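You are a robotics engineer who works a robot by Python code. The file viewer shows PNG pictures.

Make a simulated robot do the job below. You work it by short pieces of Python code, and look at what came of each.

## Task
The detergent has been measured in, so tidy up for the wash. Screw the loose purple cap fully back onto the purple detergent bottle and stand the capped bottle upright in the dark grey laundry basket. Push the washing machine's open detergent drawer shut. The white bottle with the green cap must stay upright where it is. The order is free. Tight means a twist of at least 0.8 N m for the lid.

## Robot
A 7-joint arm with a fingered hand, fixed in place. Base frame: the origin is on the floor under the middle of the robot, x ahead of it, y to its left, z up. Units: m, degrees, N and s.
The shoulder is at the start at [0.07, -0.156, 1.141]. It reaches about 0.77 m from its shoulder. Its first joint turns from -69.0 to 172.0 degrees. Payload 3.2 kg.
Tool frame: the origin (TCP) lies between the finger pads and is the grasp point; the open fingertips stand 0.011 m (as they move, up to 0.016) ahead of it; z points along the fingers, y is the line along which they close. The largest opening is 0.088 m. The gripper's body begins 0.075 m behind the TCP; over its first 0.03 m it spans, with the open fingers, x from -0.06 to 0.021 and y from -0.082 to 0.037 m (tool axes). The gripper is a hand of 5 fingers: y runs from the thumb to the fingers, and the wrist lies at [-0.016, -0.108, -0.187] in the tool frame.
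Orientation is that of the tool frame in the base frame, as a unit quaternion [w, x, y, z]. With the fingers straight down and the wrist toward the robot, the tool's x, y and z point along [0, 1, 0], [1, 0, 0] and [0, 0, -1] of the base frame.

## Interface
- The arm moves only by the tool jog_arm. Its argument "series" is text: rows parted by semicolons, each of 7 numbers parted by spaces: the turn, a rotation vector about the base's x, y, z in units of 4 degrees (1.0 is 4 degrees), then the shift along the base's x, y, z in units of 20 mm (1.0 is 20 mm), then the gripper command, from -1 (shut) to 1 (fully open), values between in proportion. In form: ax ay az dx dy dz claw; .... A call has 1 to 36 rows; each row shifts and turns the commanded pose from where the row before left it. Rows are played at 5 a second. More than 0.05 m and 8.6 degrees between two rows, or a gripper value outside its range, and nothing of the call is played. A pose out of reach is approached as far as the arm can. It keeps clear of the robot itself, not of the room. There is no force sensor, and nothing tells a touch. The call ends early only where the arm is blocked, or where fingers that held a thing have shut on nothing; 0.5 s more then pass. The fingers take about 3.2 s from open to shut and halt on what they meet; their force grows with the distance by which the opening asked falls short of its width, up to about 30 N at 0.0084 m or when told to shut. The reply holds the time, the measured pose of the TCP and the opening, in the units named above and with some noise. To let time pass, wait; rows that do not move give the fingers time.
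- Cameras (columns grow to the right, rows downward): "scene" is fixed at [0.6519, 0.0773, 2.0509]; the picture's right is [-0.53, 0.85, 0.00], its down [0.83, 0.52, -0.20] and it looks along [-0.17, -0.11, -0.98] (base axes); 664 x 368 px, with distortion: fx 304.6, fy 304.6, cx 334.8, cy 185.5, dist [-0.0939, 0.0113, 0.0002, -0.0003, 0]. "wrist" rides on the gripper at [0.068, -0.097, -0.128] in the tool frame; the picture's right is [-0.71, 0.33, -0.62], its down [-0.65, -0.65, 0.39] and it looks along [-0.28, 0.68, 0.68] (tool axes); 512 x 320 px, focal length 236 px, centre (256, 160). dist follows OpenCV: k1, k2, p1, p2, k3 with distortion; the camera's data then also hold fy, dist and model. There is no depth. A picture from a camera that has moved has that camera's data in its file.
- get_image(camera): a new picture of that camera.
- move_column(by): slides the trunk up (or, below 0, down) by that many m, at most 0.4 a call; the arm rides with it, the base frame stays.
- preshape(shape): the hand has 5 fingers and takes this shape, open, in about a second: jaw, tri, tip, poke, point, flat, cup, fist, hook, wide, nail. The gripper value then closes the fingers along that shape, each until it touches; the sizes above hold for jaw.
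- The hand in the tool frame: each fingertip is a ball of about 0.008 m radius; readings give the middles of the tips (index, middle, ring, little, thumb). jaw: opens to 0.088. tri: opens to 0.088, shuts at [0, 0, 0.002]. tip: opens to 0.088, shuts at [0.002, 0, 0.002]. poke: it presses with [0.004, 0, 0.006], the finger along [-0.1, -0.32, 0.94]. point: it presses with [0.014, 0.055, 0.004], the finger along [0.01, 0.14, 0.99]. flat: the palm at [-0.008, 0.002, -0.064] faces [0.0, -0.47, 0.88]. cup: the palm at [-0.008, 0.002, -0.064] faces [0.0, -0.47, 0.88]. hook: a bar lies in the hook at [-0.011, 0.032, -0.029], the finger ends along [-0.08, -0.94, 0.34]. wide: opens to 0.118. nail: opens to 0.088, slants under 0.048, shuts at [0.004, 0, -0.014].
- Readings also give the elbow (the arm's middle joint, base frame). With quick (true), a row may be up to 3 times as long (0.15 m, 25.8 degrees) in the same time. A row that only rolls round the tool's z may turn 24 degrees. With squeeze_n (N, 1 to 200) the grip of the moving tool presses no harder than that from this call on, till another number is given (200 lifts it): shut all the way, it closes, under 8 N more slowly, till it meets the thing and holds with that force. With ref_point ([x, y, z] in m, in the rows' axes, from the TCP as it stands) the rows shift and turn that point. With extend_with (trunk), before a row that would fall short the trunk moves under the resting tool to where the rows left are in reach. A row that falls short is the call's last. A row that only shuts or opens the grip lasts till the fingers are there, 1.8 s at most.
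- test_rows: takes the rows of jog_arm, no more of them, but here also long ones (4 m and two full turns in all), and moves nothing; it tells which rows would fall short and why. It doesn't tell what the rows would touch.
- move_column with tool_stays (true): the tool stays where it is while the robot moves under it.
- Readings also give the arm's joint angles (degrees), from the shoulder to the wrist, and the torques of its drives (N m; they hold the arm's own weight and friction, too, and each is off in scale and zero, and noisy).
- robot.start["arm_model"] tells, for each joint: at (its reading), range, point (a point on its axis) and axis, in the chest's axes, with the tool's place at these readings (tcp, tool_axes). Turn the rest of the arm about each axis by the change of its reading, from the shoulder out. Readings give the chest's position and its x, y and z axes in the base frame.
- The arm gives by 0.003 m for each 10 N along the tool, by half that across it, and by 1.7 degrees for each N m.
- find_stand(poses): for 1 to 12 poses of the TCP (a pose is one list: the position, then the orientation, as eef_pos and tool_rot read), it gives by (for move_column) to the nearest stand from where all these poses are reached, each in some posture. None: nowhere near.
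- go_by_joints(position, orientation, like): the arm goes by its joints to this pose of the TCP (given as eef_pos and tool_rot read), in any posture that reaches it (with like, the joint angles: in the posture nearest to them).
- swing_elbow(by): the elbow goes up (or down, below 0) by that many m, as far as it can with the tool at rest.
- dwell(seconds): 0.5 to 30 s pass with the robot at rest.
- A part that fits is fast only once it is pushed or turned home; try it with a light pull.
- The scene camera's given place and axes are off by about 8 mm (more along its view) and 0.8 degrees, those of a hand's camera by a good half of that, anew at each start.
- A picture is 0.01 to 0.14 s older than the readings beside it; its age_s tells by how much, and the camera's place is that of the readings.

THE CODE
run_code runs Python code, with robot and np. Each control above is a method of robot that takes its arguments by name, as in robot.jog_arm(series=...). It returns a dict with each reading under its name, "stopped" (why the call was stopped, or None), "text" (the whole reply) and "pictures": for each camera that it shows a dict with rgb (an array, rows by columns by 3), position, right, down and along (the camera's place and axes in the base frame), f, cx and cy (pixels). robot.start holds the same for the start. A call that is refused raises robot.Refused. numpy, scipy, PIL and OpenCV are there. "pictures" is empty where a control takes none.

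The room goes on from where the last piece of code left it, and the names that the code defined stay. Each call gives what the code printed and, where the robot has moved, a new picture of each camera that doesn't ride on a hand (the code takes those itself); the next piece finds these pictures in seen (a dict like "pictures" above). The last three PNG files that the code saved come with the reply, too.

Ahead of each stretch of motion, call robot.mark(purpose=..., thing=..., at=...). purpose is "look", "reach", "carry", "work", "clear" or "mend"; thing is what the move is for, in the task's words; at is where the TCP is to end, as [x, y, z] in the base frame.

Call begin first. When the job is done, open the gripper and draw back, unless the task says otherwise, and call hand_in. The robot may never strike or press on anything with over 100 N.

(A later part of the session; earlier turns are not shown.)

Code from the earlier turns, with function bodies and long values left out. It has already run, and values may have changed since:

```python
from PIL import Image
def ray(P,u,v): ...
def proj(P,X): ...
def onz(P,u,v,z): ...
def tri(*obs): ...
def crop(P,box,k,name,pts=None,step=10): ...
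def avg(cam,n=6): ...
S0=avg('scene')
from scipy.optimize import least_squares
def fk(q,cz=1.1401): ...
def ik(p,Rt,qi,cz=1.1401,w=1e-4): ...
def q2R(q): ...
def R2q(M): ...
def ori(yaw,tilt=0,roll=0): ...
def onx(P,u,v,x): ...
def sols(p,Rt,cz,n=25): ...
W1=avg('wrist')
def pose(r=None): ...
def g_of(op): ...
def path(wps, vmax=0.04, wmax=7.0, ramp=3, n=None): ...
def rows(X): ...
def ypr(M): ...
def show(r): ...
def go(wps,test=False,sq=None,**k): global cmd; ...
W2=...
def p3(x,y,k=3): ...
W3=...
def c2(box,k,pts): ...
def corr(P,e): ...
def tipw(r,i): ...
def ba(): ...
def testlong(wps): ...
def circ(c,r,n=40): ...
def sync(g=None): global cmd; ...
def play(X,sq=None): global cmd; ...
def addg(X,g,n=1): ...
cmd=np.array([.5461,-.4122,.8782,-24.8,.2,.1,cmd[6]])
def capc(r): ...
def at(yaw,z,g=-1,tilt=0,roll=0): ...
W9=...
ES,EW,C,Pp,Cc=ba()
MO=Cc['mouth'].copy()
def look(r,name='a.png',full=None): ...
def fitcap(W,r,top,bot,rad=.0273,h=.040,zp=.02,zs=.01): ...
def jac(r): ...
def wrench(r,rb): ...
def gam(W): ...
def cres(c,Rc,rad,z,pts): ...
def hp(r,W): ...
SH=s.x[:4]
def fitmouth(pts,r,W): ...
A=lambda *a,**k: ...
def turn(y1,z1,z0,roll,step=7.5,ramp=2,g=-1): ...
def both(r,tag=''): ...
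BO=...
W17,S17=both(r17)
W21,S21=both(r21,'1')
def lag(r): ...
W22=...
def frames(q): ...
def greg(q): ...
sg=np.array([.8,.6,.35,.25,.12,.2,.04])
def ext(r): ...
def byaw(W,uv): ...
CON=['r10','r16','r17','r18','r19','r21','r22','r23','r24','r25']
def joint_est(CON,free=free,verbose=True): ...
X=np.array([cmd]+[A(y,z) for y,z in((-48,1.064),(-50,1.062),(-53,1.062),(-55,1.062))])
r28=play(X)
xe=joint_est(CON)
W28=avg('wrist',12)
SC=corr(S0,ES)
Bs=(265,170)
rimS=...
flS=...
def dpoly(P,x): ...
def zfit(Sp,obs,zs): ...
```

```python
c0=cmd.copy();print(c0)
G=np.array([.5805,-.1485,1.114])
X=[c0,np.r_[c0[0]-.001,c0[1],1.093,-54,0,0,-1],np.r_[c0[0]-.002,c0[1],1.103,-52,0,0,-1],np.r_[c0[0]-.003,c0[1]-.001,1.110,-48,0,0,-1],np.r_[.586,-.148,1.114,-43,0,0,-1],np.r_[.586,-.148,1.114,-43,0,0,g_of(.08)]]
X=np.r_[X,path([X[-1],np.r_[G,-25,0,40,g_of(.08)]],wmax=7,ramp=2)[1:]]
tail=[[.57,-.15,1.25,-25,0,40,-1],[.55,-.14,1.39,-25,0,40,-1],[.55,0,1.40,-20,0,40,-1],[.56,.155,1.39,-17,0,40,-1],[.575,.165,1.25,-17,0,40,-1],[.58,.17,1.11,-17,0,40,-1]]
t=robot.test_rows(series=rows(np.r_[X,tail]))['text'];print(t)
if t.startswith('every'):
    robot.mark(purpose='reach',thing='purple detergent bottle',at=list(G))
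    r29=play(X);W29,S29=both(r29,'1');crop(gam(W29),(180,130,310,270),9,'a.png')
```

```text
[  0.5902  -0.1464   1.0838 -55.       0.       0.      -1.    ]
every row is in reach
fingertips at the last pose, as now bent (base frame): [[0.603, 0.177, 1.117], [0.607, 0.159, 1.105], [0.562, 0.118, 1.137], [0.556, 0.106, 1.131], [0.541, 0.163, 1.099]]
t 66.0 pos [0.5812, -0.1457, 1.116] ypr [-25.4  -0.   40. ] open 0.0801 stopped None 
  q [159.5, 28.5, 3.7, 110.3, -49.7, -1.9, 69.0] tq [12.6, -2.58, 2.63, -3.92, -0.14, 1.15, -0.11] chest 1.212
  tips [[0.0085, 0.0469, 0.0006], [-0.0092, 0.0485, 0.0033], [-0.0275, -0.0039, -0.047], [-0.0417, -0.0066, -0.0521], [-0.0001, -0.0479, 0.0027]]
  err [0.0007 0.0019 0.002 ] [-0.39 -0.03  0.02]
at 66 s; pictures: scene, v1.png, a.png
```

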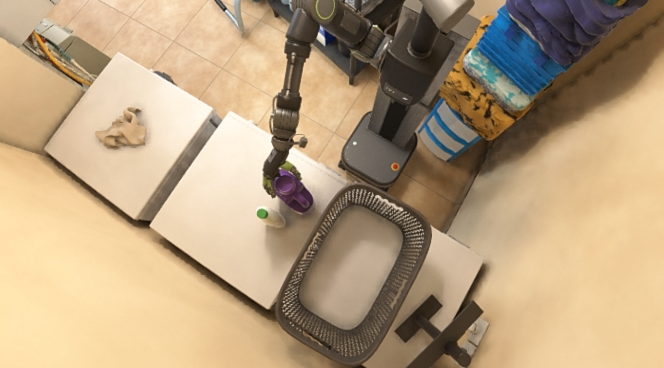

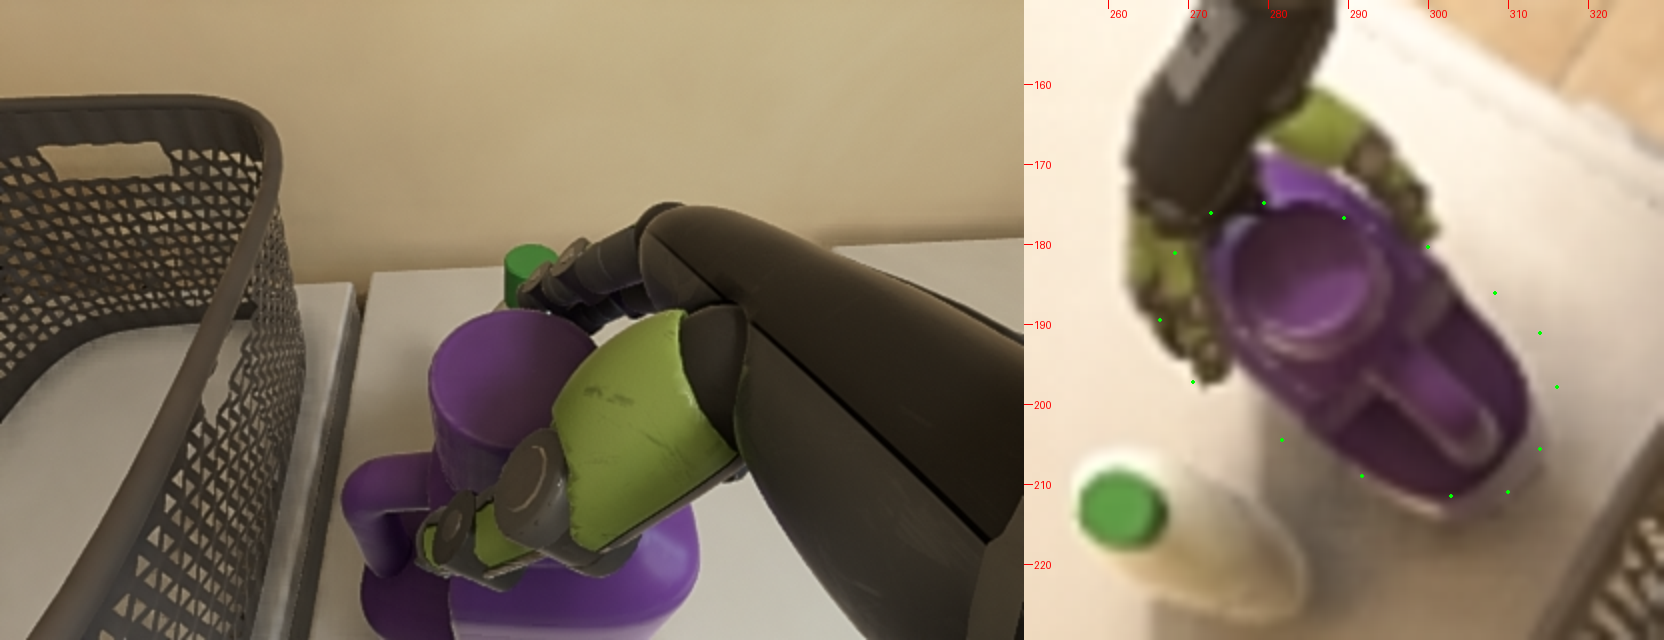

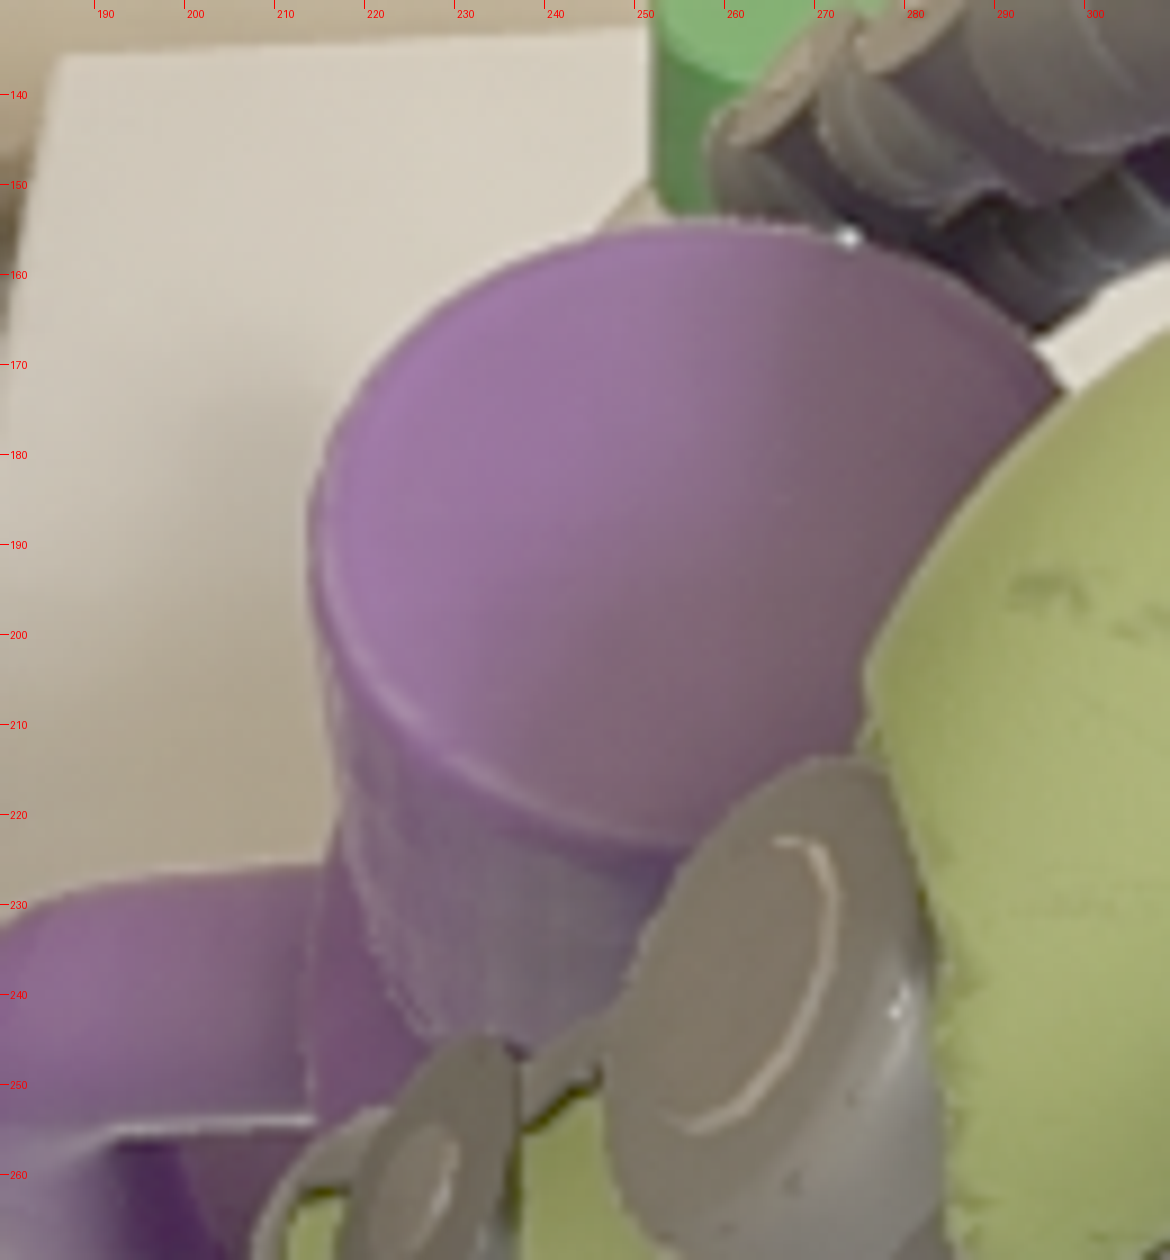

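```python
pts=c2((180,130),9,[(700,220),(850,240),(960,285),(1050,375),(560,242),(440,305),(350,410),(315,530),(345,650),(420,735),(520,805),(650,843)])
p,M=hp(r29,W29)
g=least_squares(lambda c:np.r_[cres(c,M.T,SH[0],0,pts),((p+M@c)[2]-1.135)/.0015],M.T@(np.array([.58,-.146,1.135])-p),x_scale=.01);ct=p+M@g.x;print('cap top',ct,onz(SC,284,183,1.135))
tg=np.r_[ct[:2],1.115]-M@np.array([0,-.003,.002])-np.array([.0007,.002,.002]);print(tg-cmd[:3])
if np.linalg.norm(tg-cmd[:3])<.008:
    robot.mark(purpose='reach',thing='purple detergent bottle',at=list(tg))
    r30=play(addg(np.array([cmd,np.r_[tg,-25,0,40,g_of(.073)]]),-1))
    up=np.r_[tg+[-.003,0,.05],-25,0,40,-1]
    robot.mark(purpose='carry',thing='purple detergent bottle',at=[.58,.17,1.115])
    r31=go([up],vmax=.014,ramp=2);W31,S31=both(r31,'1');print(*ext(r30));print(*ext(r31))
```

```text
cap top [ 0.579  -0.1483  1.1359] [ 0.5781 -0.15    1.135 ]
[-0.     -0.0043  0.0005]
t 68.3 pos [0.5816, -0.1491, 1.1159] ypr [-25.1   0.   40.2] open 0.0469 stopped None 
  q [159.6, 30.2, 3.9, 110.0, -50.3, -2.8, 68.0] tq [11.23, -2.84, 2.42, -4.68, -0.15, 1.07, -0.08] chest 1.2128
  tips [[0.0099, 0.0334, 0.0021], [-0.0098, 0.0306, 0.0034], [-0.0279, -0.0038, -0.0516], [-0.0415, -0.0056, -0.0574], [-0.0004, -0.0345, 0.0036]]
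t 70.7 pos [0.577, -0.1501, 1.1655] ypr [-25.1  -0.3  40.1] open 0.0434 stopped None 
  q [166.6, 35.7, 7.7, 109.3, -52.0, -14.0, 67.9] tq [21.79, -4.01, 8.45, -8.65, 0.28, 5.11, 0.4] chest 1.2127
  err [-0.0004  0.0017  0.0012] [-0.12 -0.3   0.11]
[ 0.05  1.42 -0.57 -0.51 -0.39 -0.31 -0.23] [-0.82 -3.36  1.15  0.12  0.18  0.59] [3.02 1.5  2.02 0.32 0.33 0.46]
[11.72  0.88  4.77 -4.37  0.08  3.73  0.25] [-9.27 -1.37 17.62  0.43 -1.27  0.15] [3.03 1.41 1.55 0.27 0.32 0.39]
at 71 s; pictures: scene, v1.png
```

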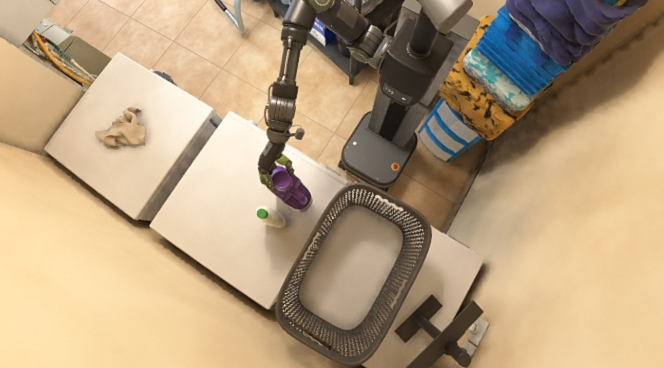

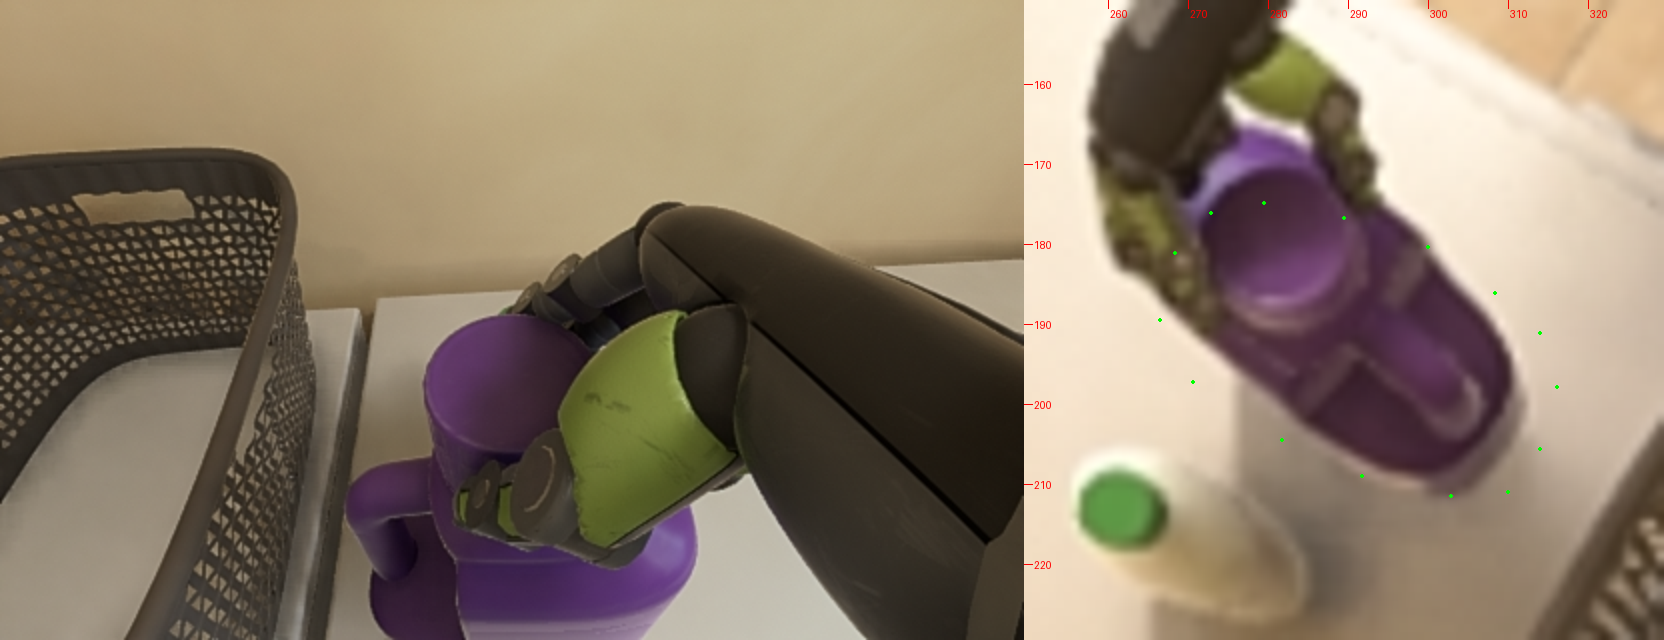

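```python
print(r31['fingertips'])
wp=[[.56,-.152,1.30,-24,0,40,-1],[.548,-.128,1.398,-22,0,40,-1]]
X=path([cmd]+wp,vmax=.028,ramp=3)
tail=[[.545,0,1.405,-19,0,40,-1],[.555,.15,1.40,-16,0,40,-1],[.575,.168,1.30,-16,0,40,-1],[.58,.17,1.11,-16,0,40,-1]]
t=robot.test_rows(series=rows(np.r_[X,tail]))['text'];print(t)
if t.startswith('every'):
    r32=play(X);W32,S32=both(r32,'1');crop(S32,(220,100,400,260),6,'a.png')
```

```text
[[0.0076, 0.035, 0.002], [-0.0115, 0.0318, 0.0041], [-0.0287, -0.0043, -0.0551], [-0.0422, -0.0044, -0.06], [-0.0061, -0.0347, 0.0022]]
every row is in reach
fingertips at the last pose, as now bent (base frame): [[0.617, 0.17, 1.115], [0.61, 0.157, 1.101], [0.561, 0.119, 1.136], [0.557, 0.106, 1.131], [0.547, 0.178, 1.106]]
t 73.6 pos [0.5492, -0.1282, 1.3989] ypr [-22.1  -0.7  39.9] open 0.0435 stopped None 
  q [156.2, 46.1, 58.1, 79.1, -60.8, -66.4, 65.6] tq [20.3, -2.78, 9.56, -6.25, -0.57, 5.32, 0.36] chest 1.213
  tips [[0.0076, 0.035, 0.002], [-0.0115, 0.0318, 0.0041], [-0.0287, -0.0043, -0.0551], [-0.0422, -0.0044, -0.06], [-0.0049, -0.0342, 0.0021]]
  err [ 0.0015 -0.0009  0.0009] [-0.14 -0.67 -0.1 ]
at 75 s; pictures: scene, v1.png, a.png
```

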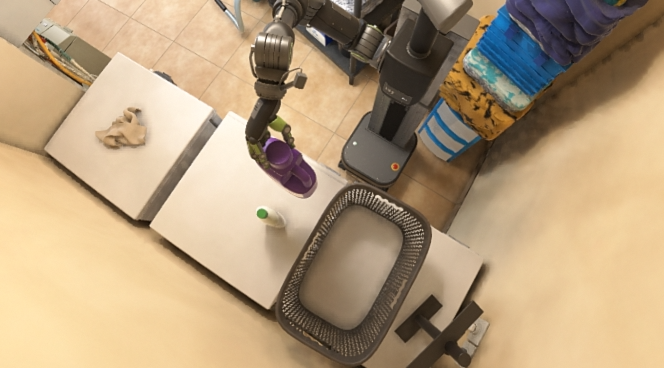

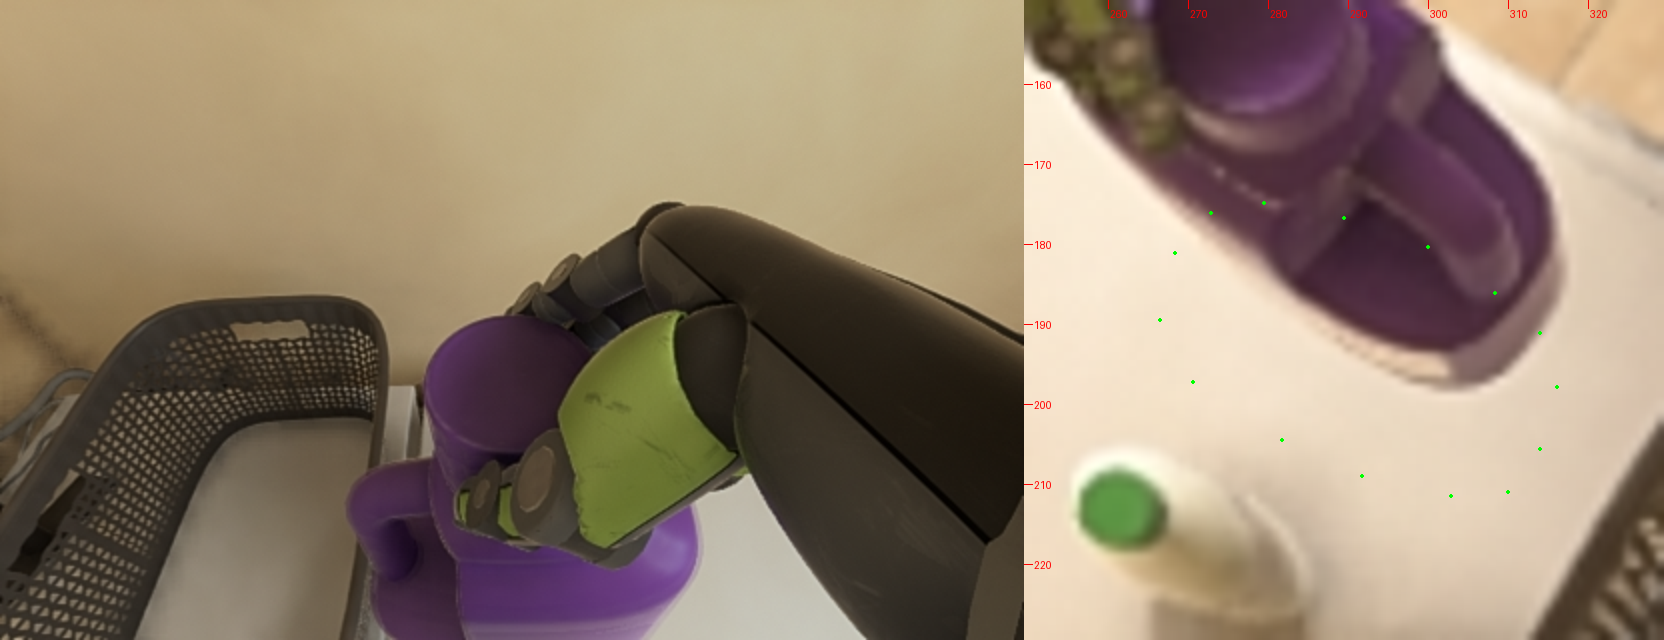

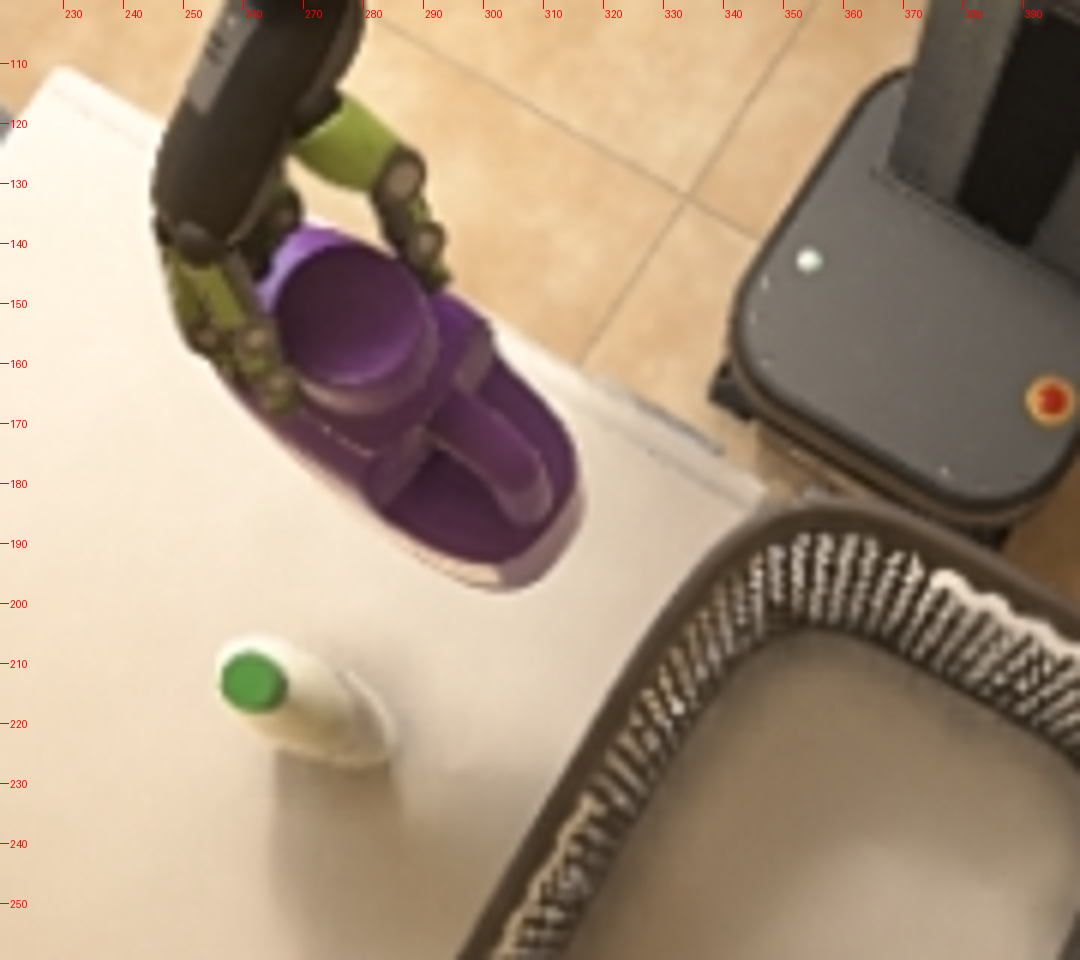

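```python
wp=[[.546,0,1.407,-19,0,40,-1],[.558,.14,1.398,-16,0,40,-1],[.585,.168,1.30,-16,0,40,-1],[.595,.17,1.148,-16,0,40,-1]]
X=path([cmd]+wp,vmax=.025,ramp=4)
t=robot.test_rows(series=rows(X))['text'];print(len(X),t)
if t.startswith('every'):
    robot.mark(purpose='carry',thing='purple detergent bottle',at=[.595,.17,1.115])
    r33=play(X);W33=avg('wrist',3);S33=avg('scene',3);crop(S33,(240,150,450,368),5,'a.png',pts=rimS);Image.fromarray(W33['rgb']).resize((1024,640),Image.BICUBIC).save('w.png')
```

```text
26 every row is in reach
fingertips at the last pose, as now bent (base frame): [[0.632, 0.17, 1.153], [0.625, 0.157, 1.139], [0.576, 0.119, 1.174], [0.572, 0.106, 1.169], [0.562, 0.178, 1.144]]
t 81.7 pos [0.5966, 0.1722, 1.1505] ypr [-16.2  -0.2  39.9] open 0.0435 stopped None 
  q [138.6, -1.8, 42.8, 82.7, -77.7, -24.3, 116.1] tq [25.7, 6.71, 5.14, -9.8, -1.49, 2.85, 0.46] chest 1.2115
  tips [[0.0076, 0.035, 0.002], [-0.0115, 0.0318, 0.0041], [-0.0287, -0.0043, -0.0551], [-0.0422, -0.0044, -0.06], [-0.0062, -0.034, 0.0023]]
at 82 s; pictures: scene, a.png, w.png
```

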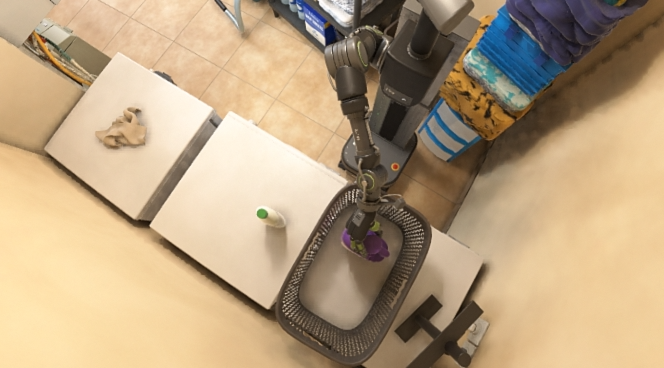

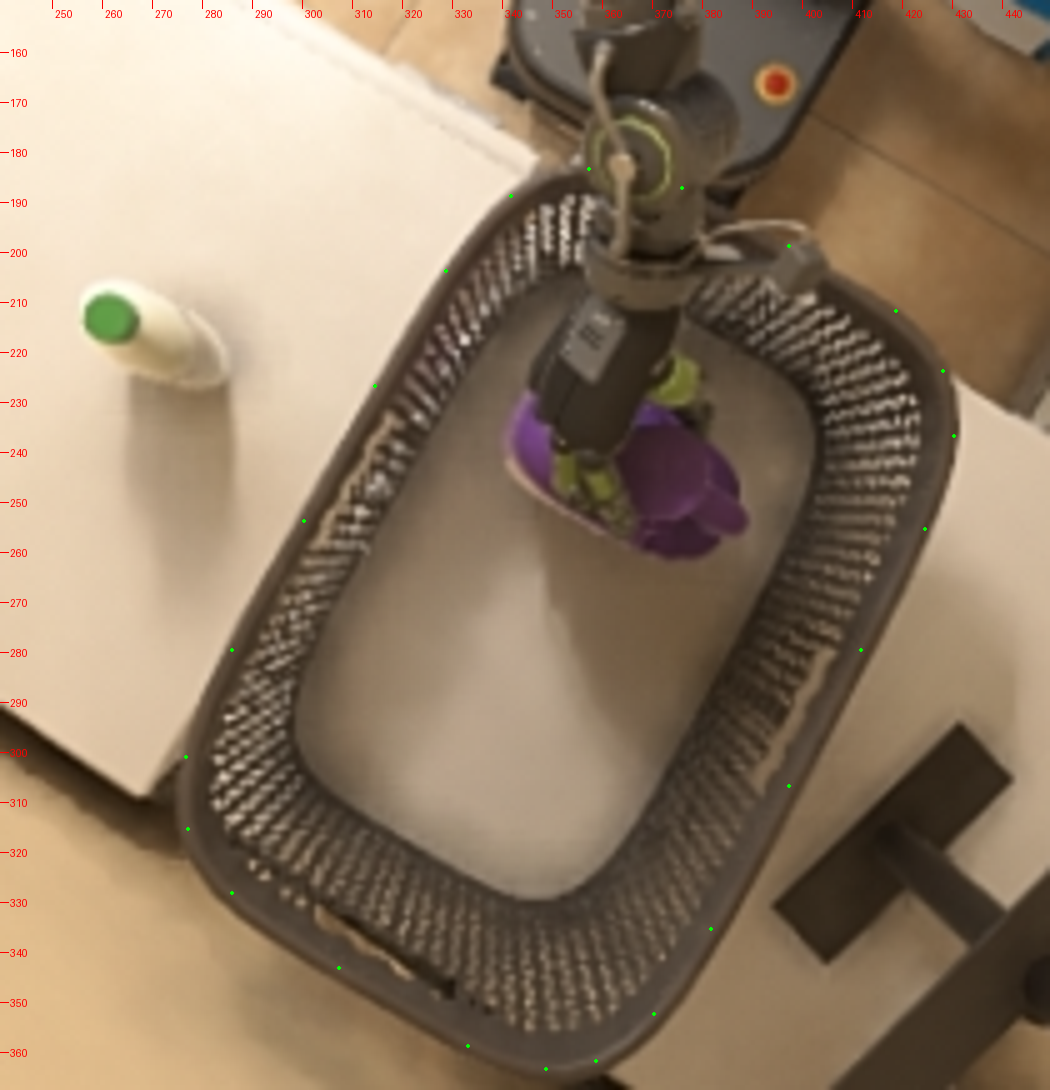

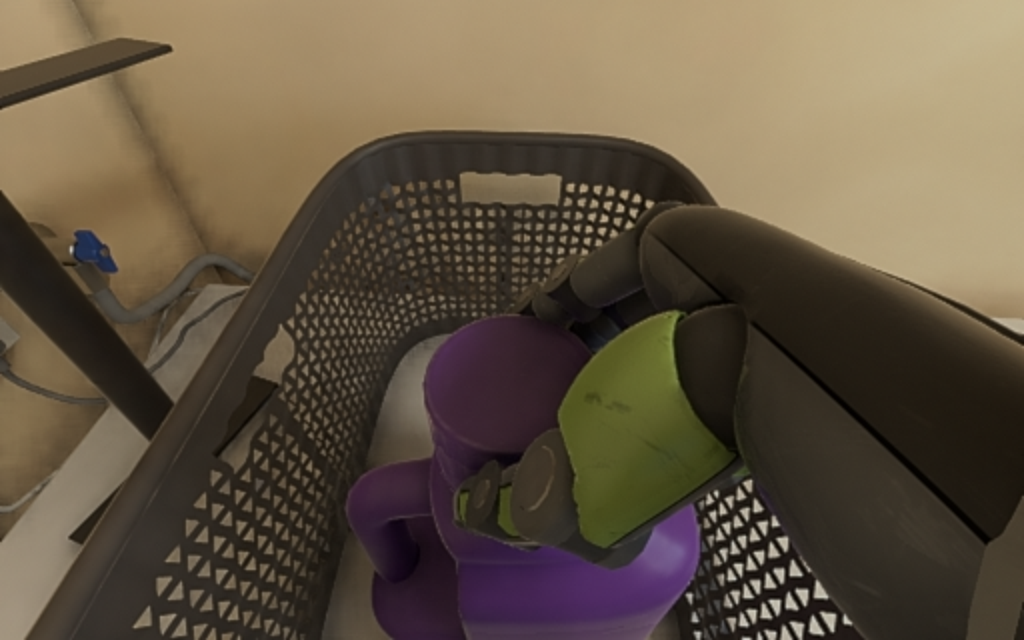

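```python
def Fz(r):
    dt=np.array(r['joint torques'])/xe[35:42]-greg(r['joint angles'])@xe[:35];j=jac(r)[2]/sg;return float(j@(dt/sg)/(j@j))
print('weight',Fz(r31),Fz(r32),Fz(r33))
for z in(1.122,1.114,1.108,1.103):
    tg=cmd.copy();tg[2]=z
    r34=go([tg],vmax=.007,ramp=2);F=Fz(r34);print(z,'carried',round(F,1),r34['fingertips'][4])
    if F<5:break
W34=avg('wrist',3);S34=avg('scene',3);crop(S34,(240,150,450,368),5,'a.png',pts=rimS);Image.fromarray(W34['rgb']).resize((1024,640),Image.BICUBIC).save('w.png')
```

```text
weight 17.771673569994146 16.922973831836725 16.840053238272727
t 83.5 pos [0.5948, 0.1717, 1.1271] ypr [-16.2  -0.1  40. ] open 0.0435 stopped None 
  q [138.8, -5.1, 38.6, 84.2, -81.4, -19.9, 123.4] tq [21.17, 5.87, 4.13, -8.57, -0.82, 1.73, 0.18] chest 1.2113
1.122 carried 11.4 [-0.0048, -0.0335, 0.0018]
t 84.5 pos [0.5959, 0.169, 1.1241] ypr [-16.2   0.   40.3] open 0.0435 stopped None 
  q [138.8, -5.6, 37.7, 84.2, -82.1, -18.9, 124.7] tq [13.93, 2.27, 2.99, -4.63, -0.46, 1.3, -0.08] chest 1.2126
1.114 carried -0.9 [-0.0039, -0.0339, 0.0015]
at 84 s; pictures: scene, a.png, w.png
```

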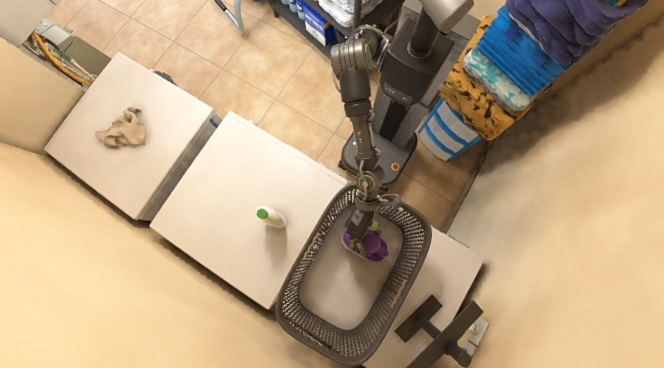

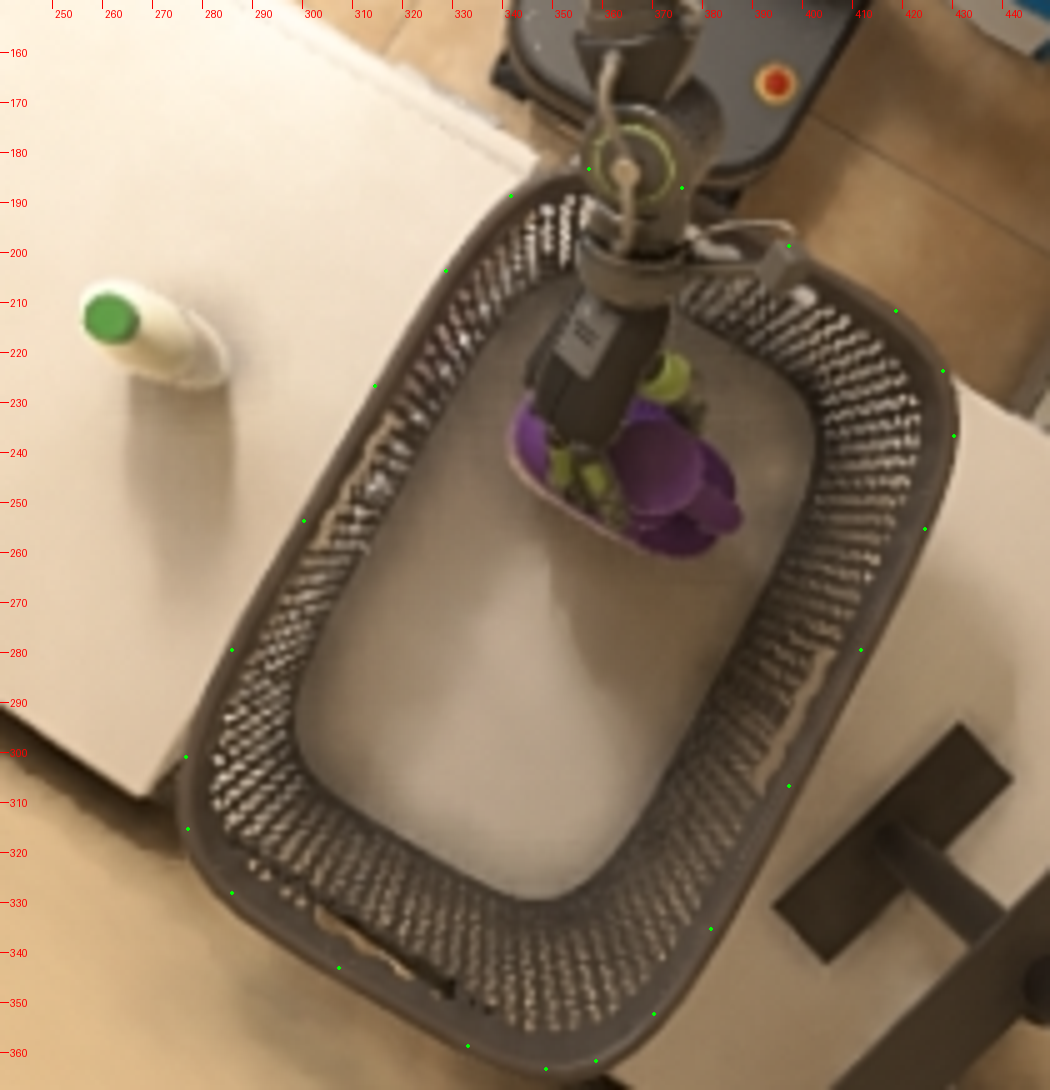

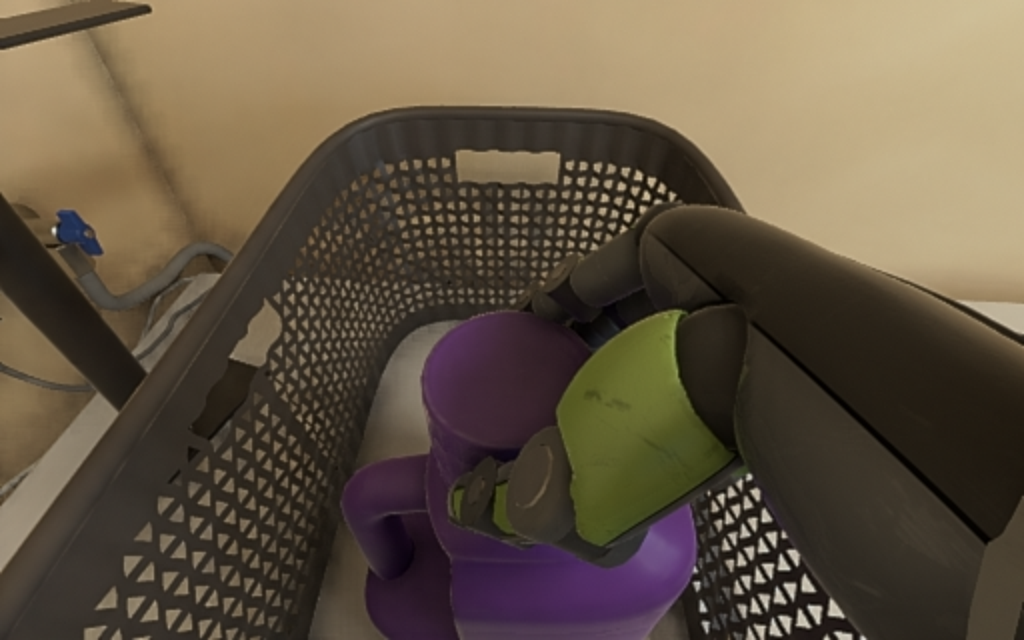

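```python
X=addg(np.array([cmd]),1)
X=np.r_[X,path([X[-1],[.583,.128,1.19,-16,0,40,1],[.55,-.02,1.26,-16,0,33,1],[.50,-.26,1.28,-10,0,20,1]],vmax=.035,ramp=3)[1:]]
t=robot.test_rows(series=rows(X))['text'];print(len(X),t)
if t.startswith('every'):
    robot.mark(purpose='clear',thing='purple detergent bottle',at=list(X[-1,:3]))
    r35=play(X);W35=avg('wrist',3);S35=avg('scene',4);crop(S35,(240,130,450,368),5,'a.png',pts=rimS+[(261.2,213.3)]);Image.fromarray(W35['rgb']).resize((1536,960),Image.BICUBIC).save('w.png')
```

```text
19 every row is in reach
fingertips at the last pose, as now bent (base frame): [[0.537, -0.255, 1.283], [0.531, -0.272, 1.274], [0.489, -0.301, 1.324], [0.486, -0.316, 1.324], [0.467, -0.255, 1.278]]
t 90.3 pos [0.5021, -0.2573, 1.2819] ypr [-10.1  -0.3  20.2] open 0.0862 stopped None 
  q [152.0, 71.3, 60.6, 92.0, -74.2, -78.3, 37.2] tq [9.85, -6.68, 5.29, -1.11, -0.08, 1.18, 0.04] chest 1.2118
  tips [[0.0101, 0.0499, -0.0025], [-0.0097, 0.0514, 0.0025], [-0.028, -0.0041, -0.0461], [-0.0423, -0.0076, -0.0529], [-0.0002, -0.0521, 0.0016]]
at 90 s; pictures: scene, a.png, w.png
```

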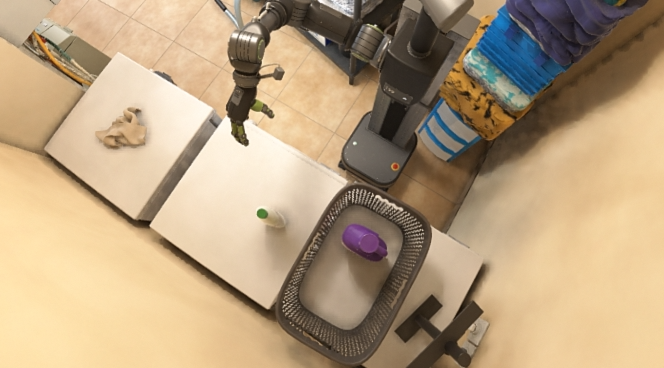

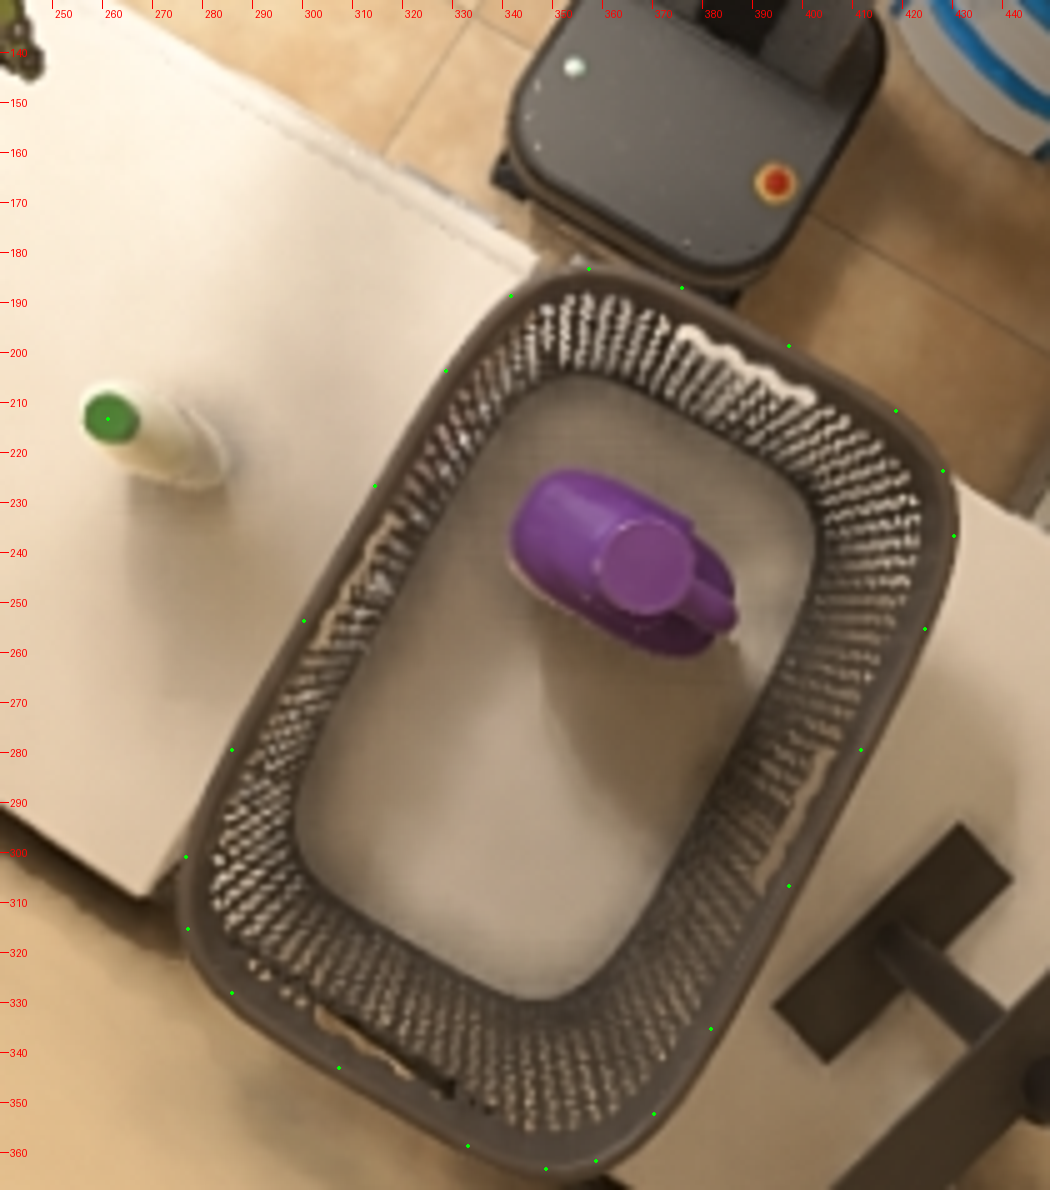

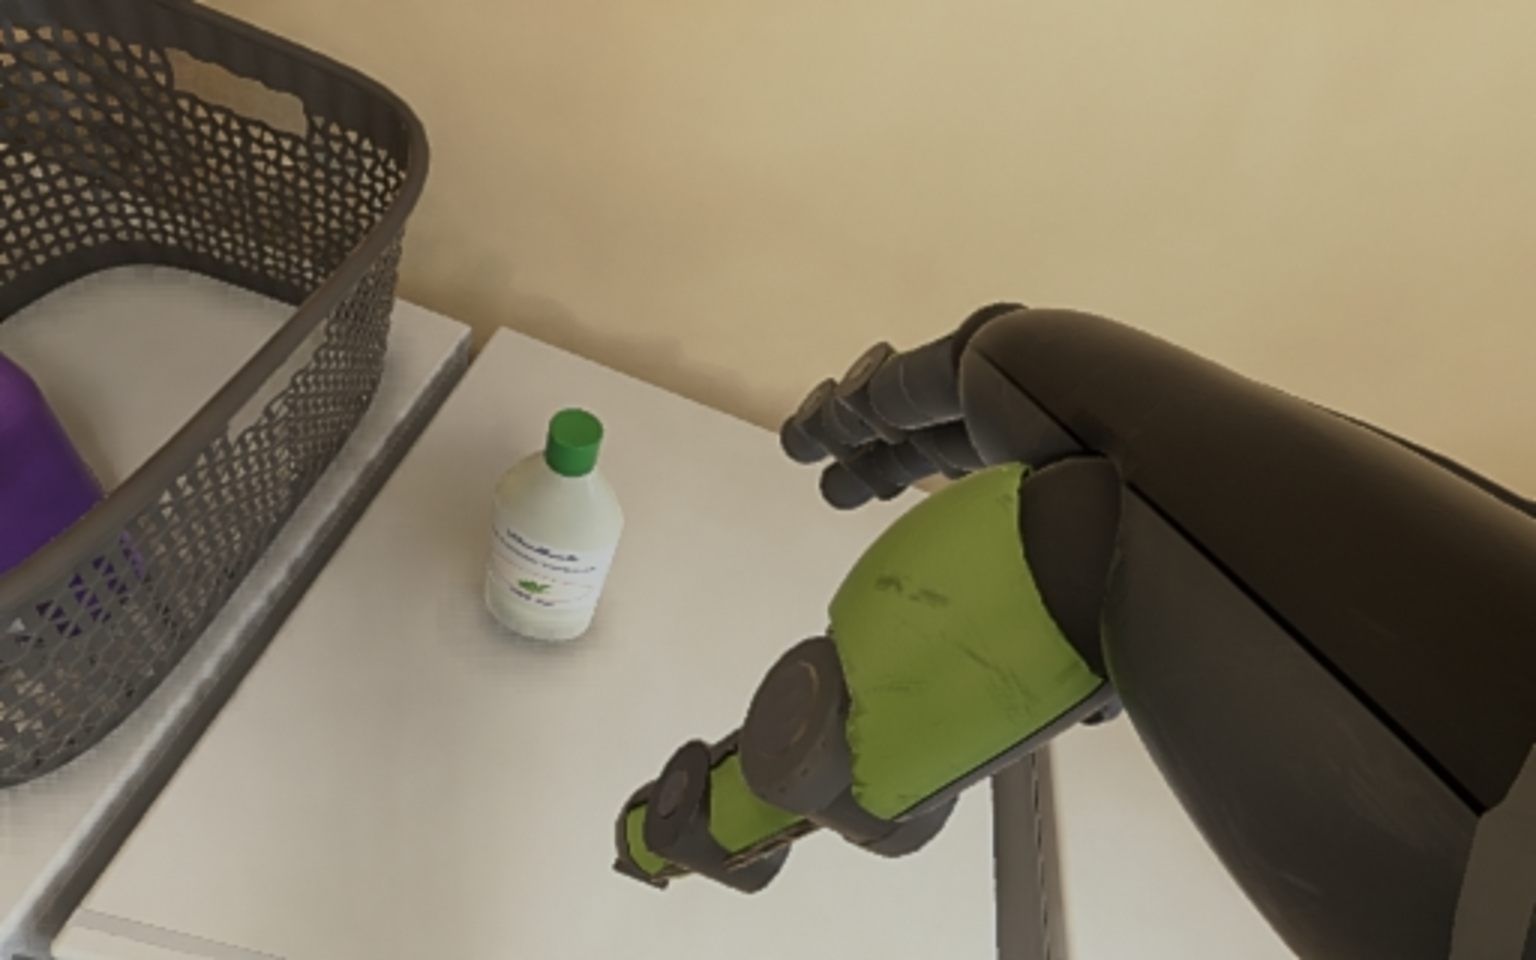

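Request:
hand_in()

```text
Handed in.
```

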